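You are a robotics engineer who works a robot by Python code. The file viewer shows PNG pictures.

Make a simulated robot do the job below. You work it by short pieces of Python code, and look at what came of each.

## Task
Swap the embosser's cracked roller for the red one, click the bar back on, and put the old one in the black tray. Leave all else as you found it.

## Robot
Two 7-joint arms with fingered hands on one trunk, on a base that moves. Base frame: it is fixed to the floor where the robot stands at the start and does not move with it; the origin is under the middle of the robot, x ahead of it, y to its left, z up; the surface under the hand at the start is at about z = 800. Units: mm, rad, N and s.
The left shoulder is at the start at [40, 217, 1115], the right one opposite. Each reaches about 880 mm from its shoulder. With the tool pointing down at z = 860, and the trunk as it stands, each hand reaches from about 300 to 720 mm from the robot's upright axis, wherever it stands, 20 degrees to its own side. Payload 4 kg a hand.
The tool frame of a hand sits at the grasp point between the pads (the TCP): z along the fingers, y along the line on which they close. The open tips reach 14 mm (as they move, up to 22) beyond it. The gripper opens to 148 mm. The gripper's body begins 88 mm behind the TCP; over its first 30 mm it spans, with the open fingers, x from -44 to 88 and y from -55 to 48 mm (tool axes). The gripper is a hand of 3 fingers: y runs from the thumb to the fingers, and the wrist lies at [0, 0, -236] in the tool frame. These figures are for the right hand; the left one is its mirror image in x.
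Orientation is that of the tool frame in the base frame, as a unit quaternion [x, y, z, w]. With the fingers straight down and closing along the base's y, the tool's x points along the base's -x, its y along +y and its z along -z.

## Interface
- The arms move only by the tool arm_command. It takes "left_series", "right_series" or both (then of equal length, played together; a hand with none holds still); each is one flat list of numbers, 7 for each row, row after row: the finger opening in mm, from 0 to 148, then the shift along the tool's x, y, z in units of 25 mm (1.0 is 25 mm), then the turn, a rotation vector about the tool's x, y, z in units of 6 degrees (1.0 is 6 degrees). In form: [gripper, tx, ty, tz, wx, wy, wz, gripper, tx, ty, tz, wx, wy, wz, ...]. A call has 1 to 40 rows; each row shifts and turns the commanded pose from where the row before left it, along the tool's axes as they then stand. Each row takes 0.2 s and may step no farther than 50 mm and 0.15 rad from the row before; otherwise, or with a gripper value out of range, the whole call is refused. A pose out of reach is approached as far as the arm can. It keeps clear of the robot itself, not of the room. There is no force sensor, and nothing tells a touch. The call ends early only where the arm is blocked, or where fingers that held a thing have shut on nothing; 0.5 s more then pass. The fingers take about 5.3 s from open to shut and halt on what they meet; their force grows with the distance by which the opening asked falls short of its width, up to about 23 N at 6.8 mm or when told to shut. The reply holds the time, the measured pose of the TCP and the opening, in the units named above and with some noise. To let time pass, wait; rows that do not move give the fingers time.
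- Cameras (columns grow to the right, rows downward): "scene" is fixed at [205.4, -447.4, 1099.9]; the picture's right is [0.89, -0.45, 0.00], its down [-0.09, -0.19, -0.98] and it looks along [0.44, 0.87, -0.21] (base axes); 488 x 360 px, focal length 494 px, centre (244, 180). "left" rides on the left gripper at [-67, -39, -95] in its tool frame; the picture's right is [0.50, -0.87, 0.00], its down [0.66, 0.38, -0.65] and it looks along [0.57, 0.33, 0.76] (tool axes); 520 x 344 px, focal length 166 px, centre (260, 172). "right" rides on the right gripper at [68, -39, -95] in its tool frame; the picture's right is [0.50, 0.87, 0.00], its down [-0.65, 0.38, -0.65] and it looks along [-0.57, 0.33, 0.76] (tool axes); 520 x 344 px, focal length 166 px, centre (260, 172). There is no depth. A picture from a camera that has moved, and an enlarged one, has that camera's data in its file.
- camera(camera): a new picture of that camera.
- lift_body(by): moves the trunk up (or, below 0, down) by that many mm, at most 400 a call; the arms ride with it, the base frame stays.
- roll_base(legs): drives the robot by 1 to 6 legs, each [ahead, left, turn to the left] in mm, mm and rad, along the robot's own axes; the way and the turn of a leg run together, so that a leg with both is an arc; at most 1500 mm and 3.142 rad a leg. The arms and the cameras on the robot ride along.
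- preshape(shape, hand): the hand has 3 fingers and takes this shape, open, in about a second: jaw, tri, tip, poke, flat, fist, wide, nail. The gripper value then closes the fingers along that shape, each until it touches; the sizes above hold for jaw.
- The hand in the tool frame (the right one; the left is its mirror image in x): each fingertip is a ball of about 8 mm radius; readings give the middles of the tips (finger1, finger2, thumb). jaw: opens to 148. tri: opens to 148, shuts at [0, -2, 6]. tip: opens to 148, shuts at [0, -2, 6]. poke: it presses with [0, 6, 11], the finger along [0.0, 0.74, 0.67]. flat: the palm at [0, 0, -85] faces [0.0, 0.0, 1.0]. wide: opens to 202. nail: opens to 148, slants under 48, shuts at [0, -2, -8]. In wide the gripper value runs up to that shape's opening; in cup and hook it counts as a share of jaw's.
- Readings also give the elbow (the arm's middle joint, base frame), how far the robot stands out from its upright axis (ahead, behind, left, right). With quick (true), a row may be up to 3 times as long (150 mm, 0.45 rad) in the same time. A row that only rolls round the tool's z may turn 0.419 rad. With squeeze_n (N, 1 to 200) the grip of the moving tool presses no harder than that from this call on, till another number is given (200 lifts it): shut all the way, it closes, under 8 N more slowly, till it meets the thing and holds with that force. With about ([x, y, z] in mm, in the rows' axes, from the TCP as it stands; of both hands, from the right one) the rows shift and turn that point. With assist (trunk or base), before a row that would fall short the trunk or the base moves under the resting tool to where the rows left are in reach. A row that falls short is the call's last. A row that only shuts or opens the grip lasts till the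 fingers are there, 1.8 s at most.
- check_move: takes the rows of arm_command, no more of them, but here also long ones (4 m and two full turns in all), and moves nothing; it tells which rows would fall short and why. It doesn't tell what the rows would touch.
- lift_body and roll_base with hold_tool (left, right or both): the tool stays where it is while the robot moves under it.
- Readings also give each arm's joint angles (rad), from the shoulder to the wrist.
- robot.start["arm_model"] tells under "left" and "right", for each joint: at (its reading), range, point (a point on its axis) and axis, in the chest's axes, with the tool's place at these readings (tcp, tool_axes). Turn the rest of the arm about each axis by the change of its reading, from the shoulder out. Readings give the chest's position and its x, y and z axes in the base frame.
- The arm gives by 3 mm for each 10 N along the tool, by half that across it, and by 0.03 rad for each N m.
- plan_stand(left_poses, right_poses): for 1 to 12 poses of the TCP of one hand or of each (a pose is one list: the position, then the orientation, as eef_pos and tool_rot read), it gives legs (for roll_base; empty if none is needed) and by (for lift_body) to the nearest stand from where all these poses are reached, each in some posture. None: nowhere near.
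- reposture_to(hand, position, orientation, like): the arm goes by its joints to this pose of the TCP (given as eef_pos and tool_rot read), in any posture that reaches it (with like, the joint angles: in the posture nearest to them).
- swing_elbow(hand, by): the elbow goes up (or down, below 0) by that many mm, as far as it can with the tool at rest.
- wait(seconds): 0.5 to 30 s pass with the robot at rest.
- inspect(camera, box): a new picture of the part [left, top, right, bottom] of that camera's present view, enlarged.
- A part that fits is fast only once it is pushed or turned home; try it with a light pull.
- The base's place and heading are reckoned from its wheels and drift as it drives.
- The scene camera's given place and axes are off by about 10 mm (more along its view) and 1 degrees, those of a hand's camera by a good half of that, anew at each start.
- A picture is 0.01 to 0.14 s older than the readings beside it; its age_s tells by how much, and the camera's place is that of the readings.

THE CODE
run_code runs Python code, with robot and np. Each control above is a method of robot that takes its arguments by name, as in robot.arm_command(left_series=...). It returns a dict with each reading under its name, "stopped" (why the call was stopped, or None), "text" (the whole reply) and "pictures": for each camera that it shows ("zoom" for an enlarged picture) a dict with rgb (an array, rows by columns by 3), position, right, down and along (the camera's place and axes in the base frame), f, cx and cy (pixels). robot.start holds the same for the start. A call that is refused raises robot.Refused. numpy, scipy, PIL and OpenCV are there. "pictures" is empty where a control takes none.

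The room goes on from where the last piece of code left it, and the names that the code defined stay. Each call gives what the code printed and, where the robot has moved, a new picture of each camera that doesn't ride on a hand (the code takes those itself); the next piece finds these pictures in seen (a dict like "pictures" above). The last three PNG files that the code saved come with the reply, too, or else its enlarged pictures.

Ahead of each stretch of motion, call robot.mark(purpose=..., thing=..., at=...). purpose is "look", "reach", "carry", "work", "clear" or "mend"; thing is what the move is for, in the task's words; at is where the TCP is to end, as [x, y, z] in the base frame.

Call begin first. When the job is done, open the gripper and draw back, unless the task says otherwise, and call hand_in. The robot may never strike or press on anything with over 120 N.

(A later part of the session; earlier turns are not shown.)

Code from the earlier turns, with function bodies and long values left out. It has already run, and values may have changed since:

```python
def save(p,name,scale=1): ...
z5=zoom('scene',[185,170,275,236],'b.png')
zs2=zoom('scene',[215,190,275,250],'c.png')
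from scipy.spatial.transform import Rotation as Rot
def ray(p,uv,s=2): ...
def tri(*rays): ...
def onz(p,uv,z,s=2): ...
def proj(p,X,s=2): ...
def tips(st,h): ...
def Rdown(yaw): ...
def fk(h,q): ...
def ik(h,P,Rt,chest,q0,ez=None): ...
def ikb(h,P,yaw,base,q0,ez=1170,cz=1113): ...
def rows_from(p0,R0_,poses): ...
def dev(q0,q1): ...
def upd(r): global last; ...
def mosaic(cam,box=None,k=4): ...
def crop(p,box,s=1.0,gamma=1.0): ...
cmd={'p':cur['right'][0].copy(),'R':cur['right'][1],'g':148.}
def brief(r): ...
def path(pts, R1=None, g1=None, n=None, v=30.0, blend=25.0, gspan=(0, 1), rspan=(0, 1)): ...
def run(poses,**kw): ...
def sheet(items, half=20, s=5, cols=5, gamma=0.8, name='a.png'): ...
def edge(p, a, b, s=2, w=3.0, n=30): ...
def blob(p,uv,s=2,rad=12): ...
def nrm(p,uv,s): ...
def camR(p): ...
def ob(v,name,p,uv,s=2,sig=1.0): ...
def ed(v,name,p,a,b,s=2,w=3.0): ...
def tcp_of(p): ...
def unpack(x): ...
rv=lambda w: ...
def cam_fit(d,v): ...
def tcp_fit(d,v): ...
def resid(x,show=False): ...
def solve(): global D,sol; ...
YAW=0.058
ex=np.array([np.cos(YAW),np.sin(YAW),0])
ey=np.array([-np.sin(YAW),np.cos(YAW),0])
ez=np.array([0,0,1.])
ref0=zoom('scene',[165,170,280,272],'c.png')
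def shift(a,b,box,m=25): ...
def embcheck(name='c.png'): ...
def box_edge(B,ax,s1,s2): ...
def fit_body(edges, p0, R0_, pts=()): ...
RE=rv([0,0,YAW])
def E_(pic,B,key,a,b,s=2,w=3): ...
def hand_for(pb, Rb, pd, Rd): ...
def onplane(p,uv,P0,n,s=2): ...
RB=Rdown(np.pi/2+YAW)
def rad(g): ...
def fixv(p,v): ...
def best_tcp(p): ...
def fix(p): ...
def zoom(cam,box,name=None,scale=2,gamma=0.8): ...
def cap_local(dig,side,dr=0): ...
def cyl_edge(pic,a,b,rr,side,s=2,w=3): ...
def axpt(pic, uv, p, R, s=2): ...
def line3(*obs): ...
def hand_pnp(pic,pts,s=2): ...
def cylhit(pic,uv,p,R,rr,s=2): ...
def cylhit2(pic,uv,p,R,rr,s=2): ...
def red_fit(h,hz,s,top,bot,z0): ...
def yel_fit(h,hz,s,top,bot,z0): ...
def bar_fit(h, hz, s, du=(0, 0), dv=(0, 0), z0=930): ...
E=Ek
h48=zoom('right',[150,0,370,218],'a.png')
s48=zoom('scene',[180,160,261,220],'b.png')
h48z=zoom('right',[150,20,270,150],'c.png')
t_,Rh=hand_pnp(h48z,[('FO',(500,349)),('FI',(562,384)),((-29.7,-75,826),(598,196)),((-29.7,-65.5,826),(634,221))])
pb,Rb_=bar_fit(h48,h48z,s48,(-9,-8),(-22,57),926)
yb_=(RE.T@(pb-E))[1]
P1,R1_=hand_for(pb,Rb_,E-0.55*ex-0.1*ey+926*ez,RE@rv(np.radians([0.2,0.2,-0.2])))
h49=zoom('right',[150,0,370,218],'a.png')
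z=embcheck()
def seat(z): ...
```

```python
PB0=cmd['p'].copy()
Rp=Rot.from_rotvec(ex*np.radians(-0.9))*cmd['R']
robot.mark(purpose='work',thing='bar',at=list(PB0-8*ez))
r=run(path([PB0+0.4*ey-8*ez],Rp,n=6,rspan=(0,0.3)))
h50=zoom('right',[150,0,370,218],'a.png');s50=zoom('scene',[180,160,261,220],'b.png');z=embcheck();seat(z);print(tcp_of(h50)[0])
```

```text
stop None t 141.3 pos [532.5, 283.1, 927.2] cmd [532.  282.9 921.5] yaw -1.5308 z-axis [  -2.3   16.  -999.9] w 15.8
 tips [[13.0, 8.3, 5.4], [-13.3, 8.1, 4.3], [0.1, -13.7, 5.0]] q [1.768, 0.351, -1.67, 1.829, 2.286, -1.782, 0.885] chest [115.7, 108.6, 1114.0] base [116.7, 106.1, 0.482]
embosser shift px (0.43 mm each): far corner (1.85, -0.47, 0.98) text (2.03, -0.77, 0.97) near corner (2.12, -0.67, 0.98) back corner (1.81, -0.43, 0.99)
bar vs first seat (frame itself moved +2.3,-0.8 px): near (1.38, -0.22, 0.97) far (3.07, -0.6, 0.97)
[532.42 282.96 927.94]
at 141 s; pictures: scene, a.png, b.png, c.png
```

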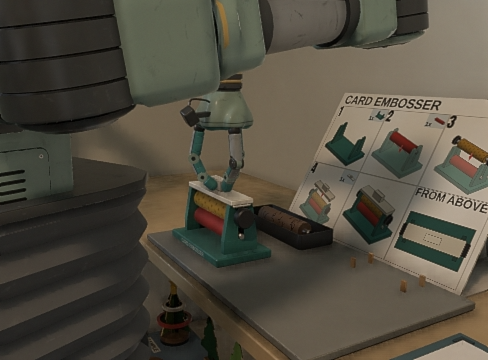

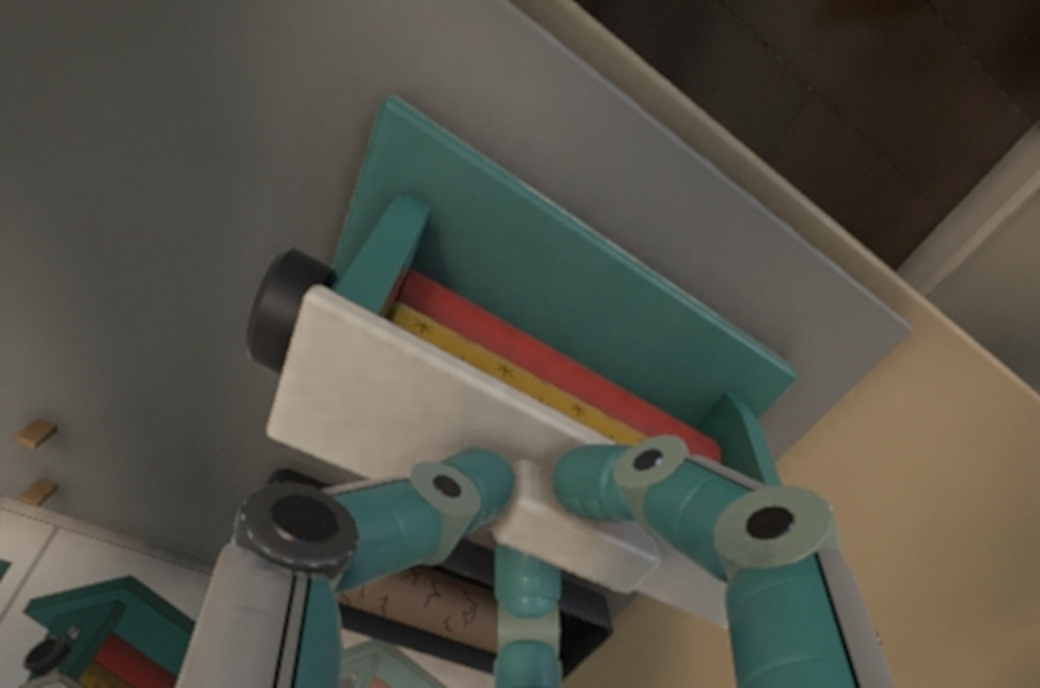

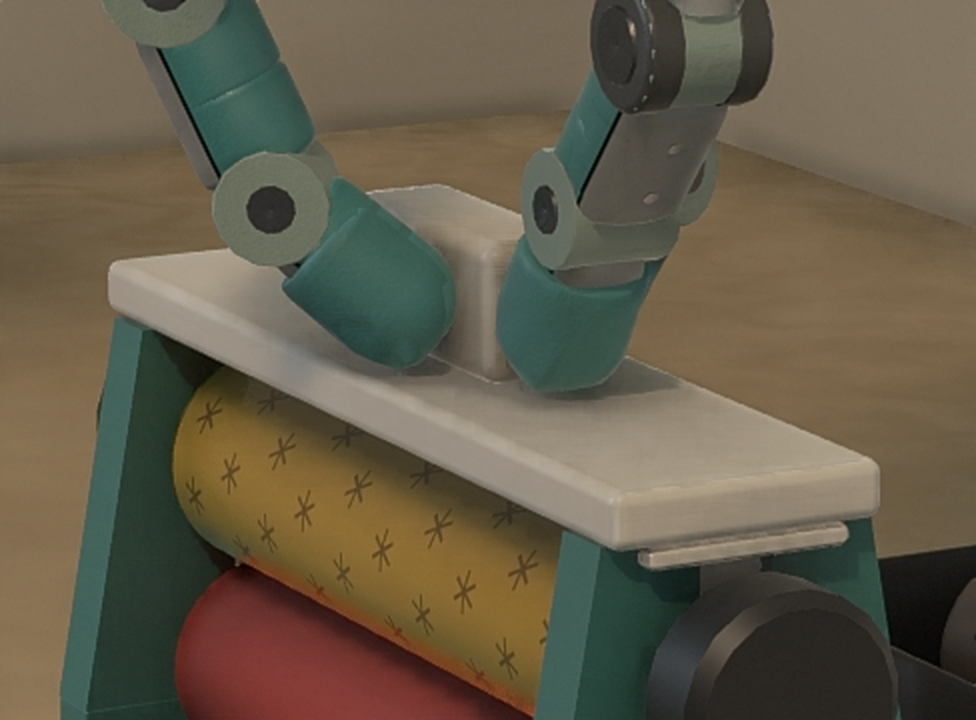

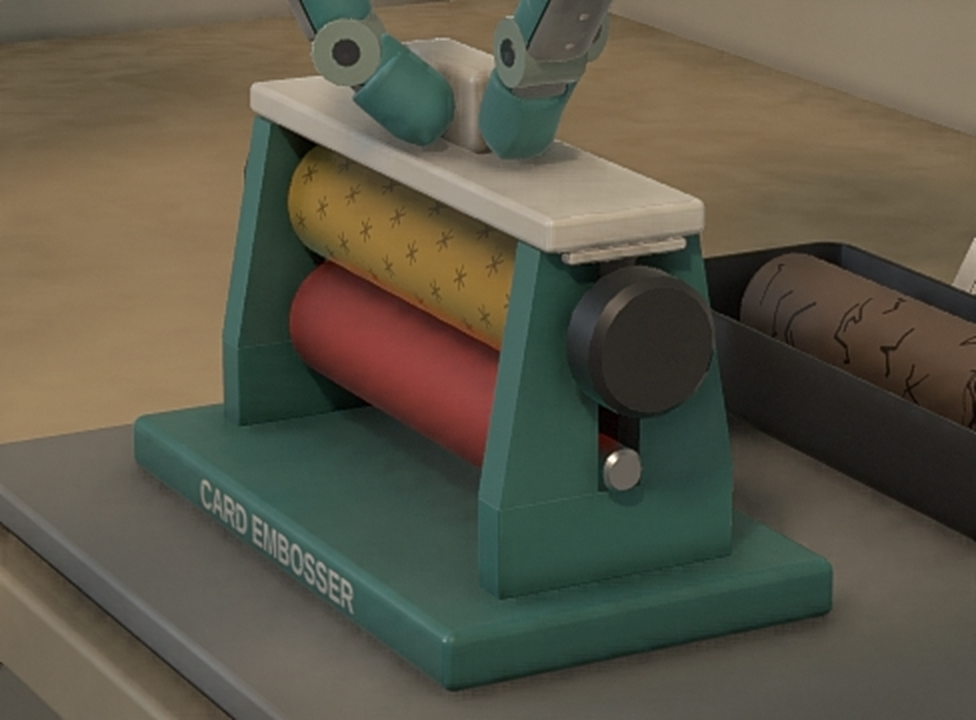

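```python
Pp=cmd['p'].copy()
r=run([(Pp+dz*ez,Rp,0) for dz in (-1.5,-3,-3,-1,2,4.5,6)])
s51=zoom('scene',[180,160,261,220],'b.png');z=embcheck();seat(z);print('finger',shift(s50,s51,[110,80,165,130]),'thumb',shift(s50,s51,[298,5,340,50]))
```

```text
stop None t 142.9 pos [532.3, 283.1, 927.9] cmd [532.  282.9 927.5] yaw -1.5288 z-axis [  -2.3   14.  -999.9] w 15.9
 tips [[13.0, 8.3, 5.4], [-13.3, 8.1, 4.3], [-1.0, -13.8, 4.5]] q [1.773, 0.347, -1.672, 1.826, 2.293, -1.782, 0.885] chest [117.9, 110.1, 1114.0] base [116.6, 106.0, 0.482]
embosser shift px (0.43 mm each): far corner (1.86, -0.47, 0.98) text (2.01, -0.78, 0.97) near corner (2.04, -0.68, 0.98) back corner (1.77, -0.43, 0.99)
bar vs first seat (frame itself moved +2.3,-0.8 px): near (1.45, -0.28, 0.97) far (3.04, -0.55, 0.96)
finger (-0.74, -2.16, 0.96) thumb (-0.3, -2.78, 0.91)
at 143 s; pictures: scene, b.png, c.png
```

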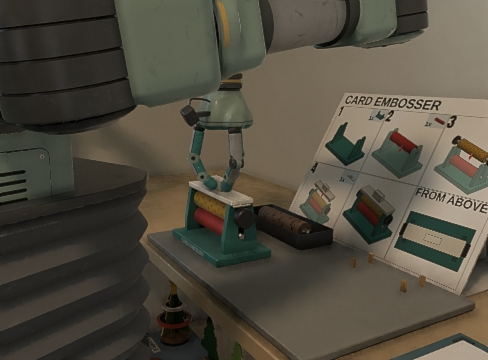

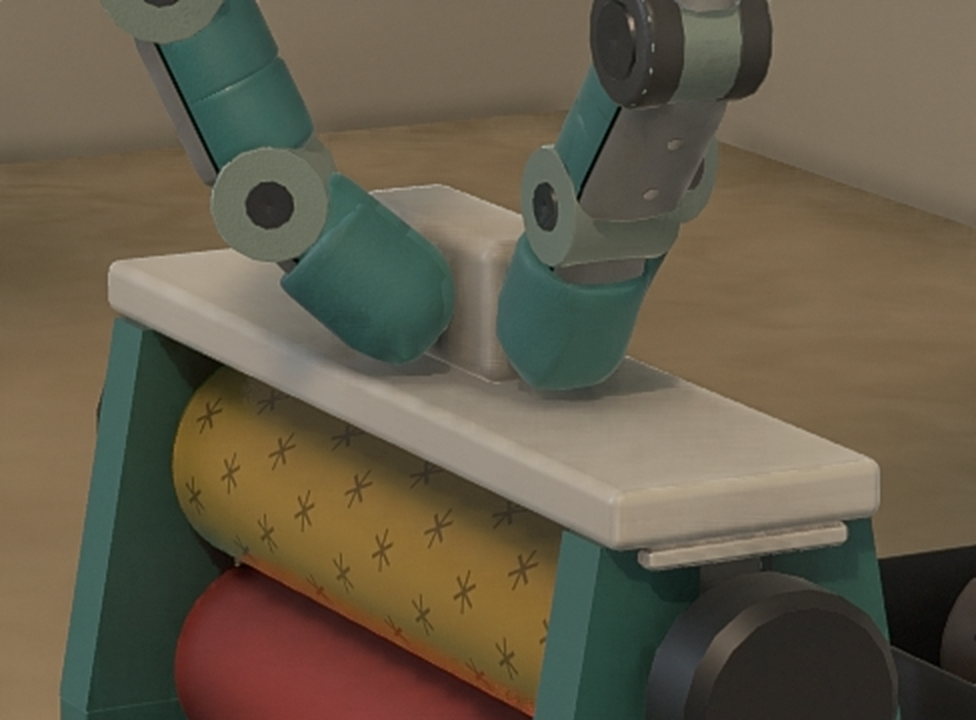

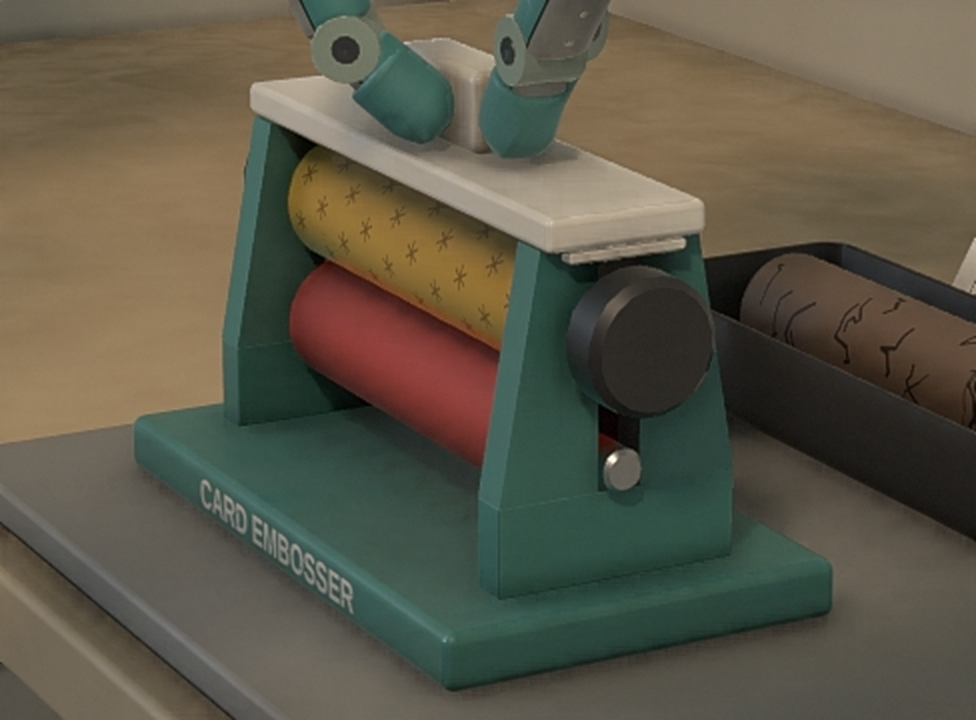

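```python
robot.mark(purpose='work',thing='bar',at=list(cmd['p']+1.4*ez))
r=run([(cmd['p']+dz*ez,Rp,0) for dz in (0.7,1.4)])
s52=zoom('scene',[180,160,261,220],'b.png');z=embcheck();seat(z);print('finger',shift(s51,s52,[110,80,165,130]),'thumb',shift(s51,s52,[298,5,340,50]),'bar near',shift(s51,s52,[300,225,445,290]),'far',shift(s51,s52,[48,122,90,160]),'(0.26 mm a px)')
```

```text
stop None t 143.5 pos [532.2, 282.8, 928.2] cmd [532.  282.9 928.9] yaw -1.5288 z-axis [  -2.3   14.  -999.9] w 15.5
 tips [[13.0, 8.3, 5.4], [-13.0, 8.0, 5.7], [0.3, -13.1, 4.8]] q [1.775, 0.349, -1.674, 1.829, 2.295, -1.782, 0.885] chest [118.4, 110.5, 1114.1] base [116.7, 106.1, 0.482]
embosser shift px (0.43 mm each): far corner (1.85, -0.49, 0.98) text (2.01, -0.77, 0.97) near corner (2.04, -0.68, 0.98) back corner (1.77, -0.45, 0.99)
bar vs first seat (frame itself moved +2.3,-0.8 px): near (1.43, -0.3, 0.97) far (3.04, -0.56, 0.96)
finger (-0.04, -1.16, 0.98) thumb (-0.35, -1.46, 0.89) bar near (0.02, -0.0, 1.0) far (-0.01, -0.01, 1.0) (0.26 mm a px)
at 143 s; pictures: scene, b.png, c.png
```

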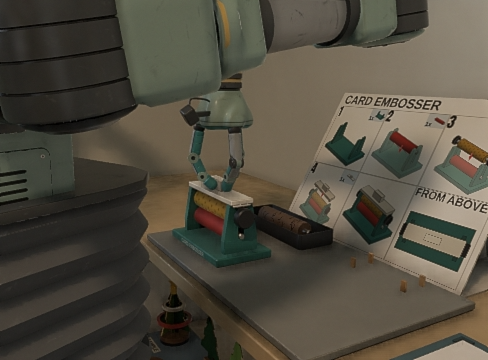

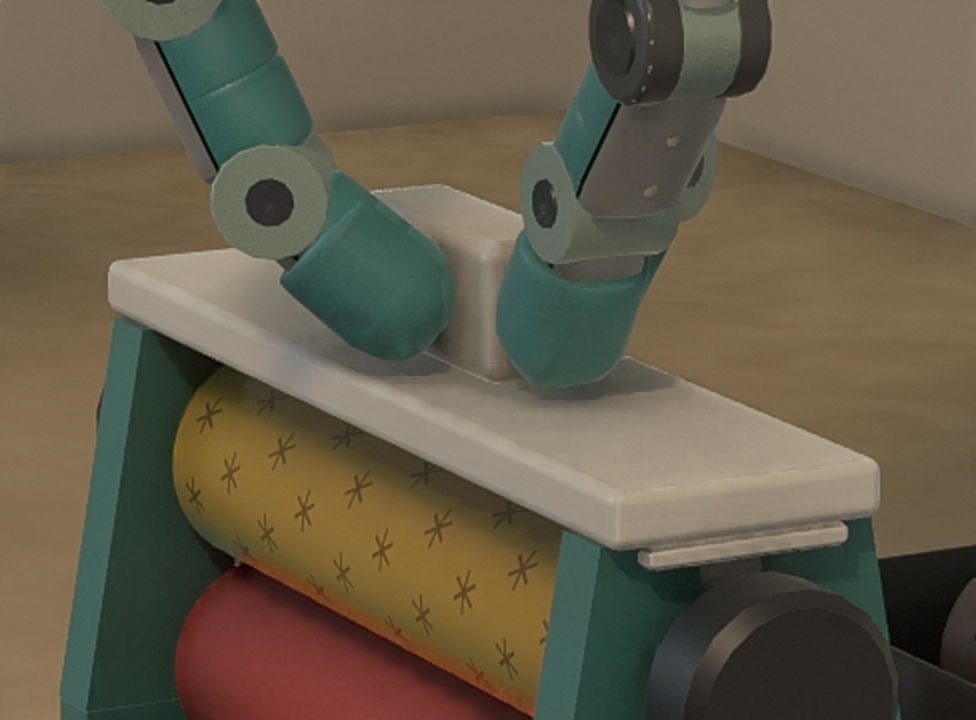

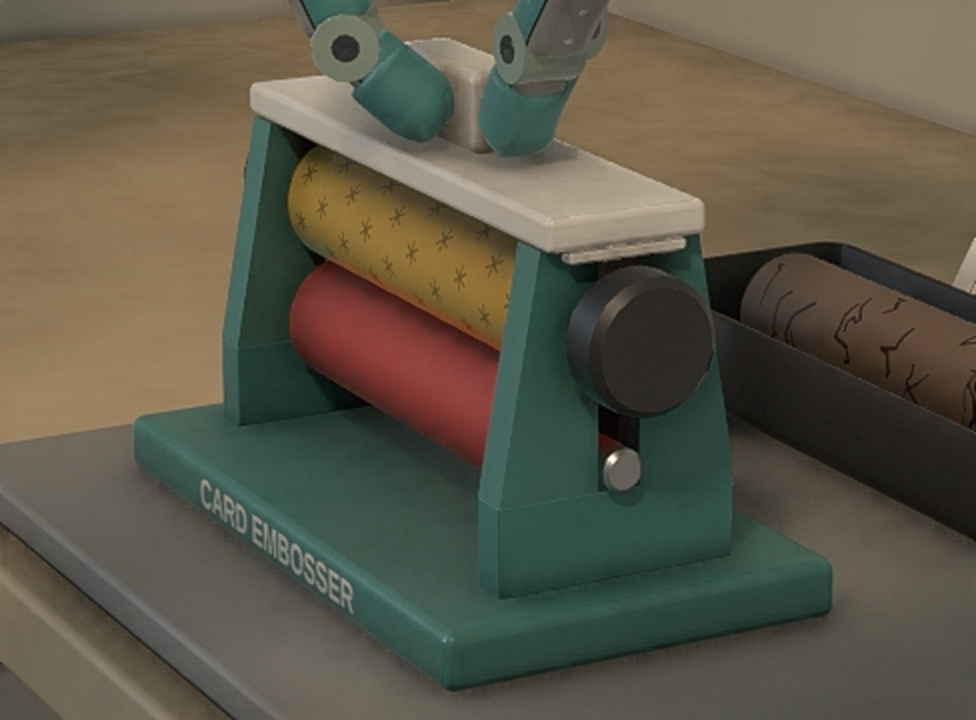

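```python
p0=cmd['p'].copy();Pend=np.array([500,235,1020.])
robot.mark(purpose='clear',thing='bar',at=list(Pend))
pre=[(p0-0.6*ez,Rp,g) for g in (21,26,31,36,41)]
c0=dict(cmd);cmd['p']=pre[-1][0];cmd['g']=41
ps=path([p0+55*ez,Pend],RB,110,n=13,blend=25);cmd.update(c0)
r=run(pre+ps)
z=embcheck('a.png');seat(z)
sF=zoom('scene',[215,190,275,250],'b.png',gamma=1);sT=zoom('scene',[240,180,350,261],'c.png',gamma=0.65)
print('zoomed: cheek',shift(zs2,sF,[90,270,135,350]),'bar',shift(zs2,sF,[140,45,298,108]),'axle',shift(zs2,sF,[200,255,242,302]),'knob',shift(zs2,sF,[172,110,305,240]),'(0.25 mm a px)')
sG=zoom('scene',[185,170,275,236]);print('far: cheek',shift(z5,sG,[2,120,40,200]),'bar',shift(z5,sG,[12,58,60,92]),'yellow',shift(z5,sG,[45,115,75,195]))
```

```text
stop None t 148.7 pos [500.2, 232.7, 1020.4] cmd [ 500.  235. 1020.] yaw -1.5168 z-axis [    2.1    -1.9 -1000. ] w 106.6
 tips [[54.0, 31.1, 6.7], [-54.2, 31.1, 6.1], [0.1, -63.2, 6.0]] q [2.009, 0.435, -1.641, 1.972, 2.56, -1.848, 0.953] chest [117.0, 109.9, 1114.5] base [116.7, 106.1, 0.482]
embosser shift px (0.43 mm each): far corner (1.86, -0.49, 0.98) text (2.0, -0.76, 0.97) near corner (2.01, -0.67, 0.98) back corner (1.77, -0.46, 0.99)
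bar vs first seat (frame itself moved +2.3,-0.8 px): near (1.42, -0.33, 0.97) far (2.95, -0.66, 0.97)
zoomed: cheek (3.76, -1.25, 0.91) bar (2.72, -0.64, 0.97) axle (2.24, -0.55, 0.96) knob (1.05, -0.79, 0.88) (0.25 mm a px)
far: cheek (0.99, 15.16, 0.99) bar (4.09, -1.2, 0.87) yellow (1.09, -0.52, 0.98)
at 149 s; pictures: scene, a.png, b.png, c.png
```

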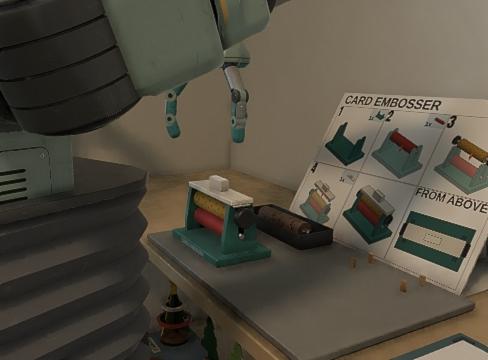

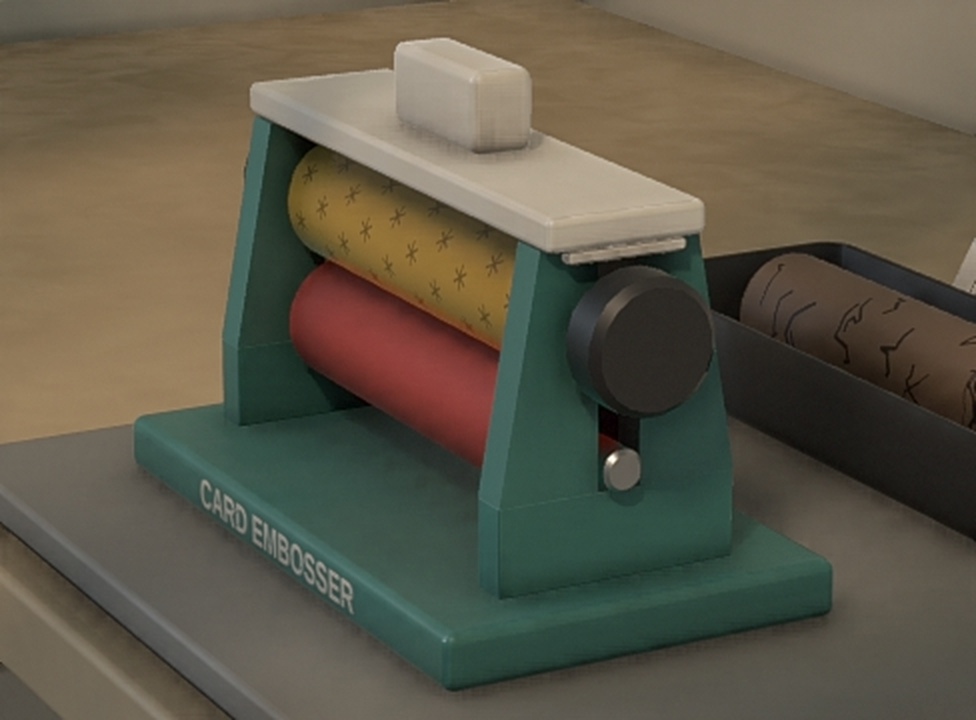

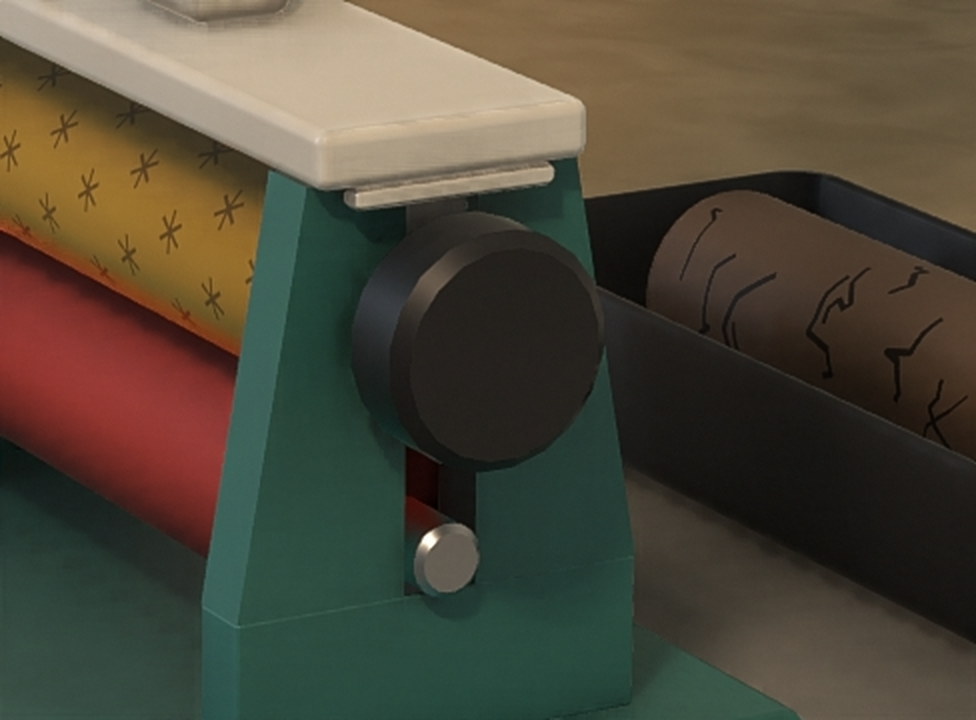

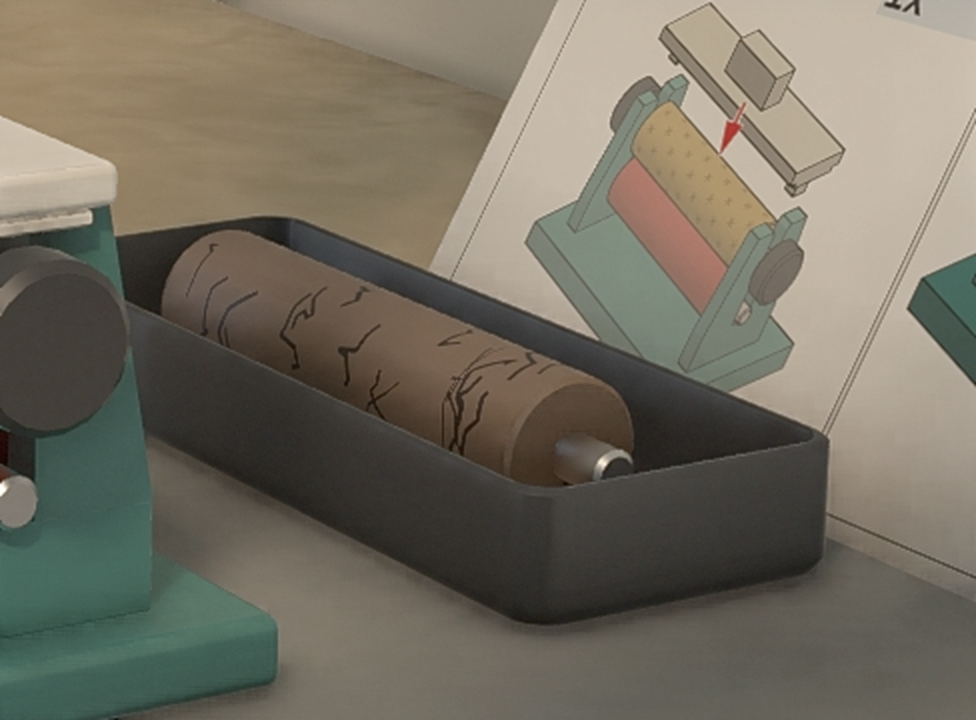

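Request:
hand_in()

```text
Handed in.
```

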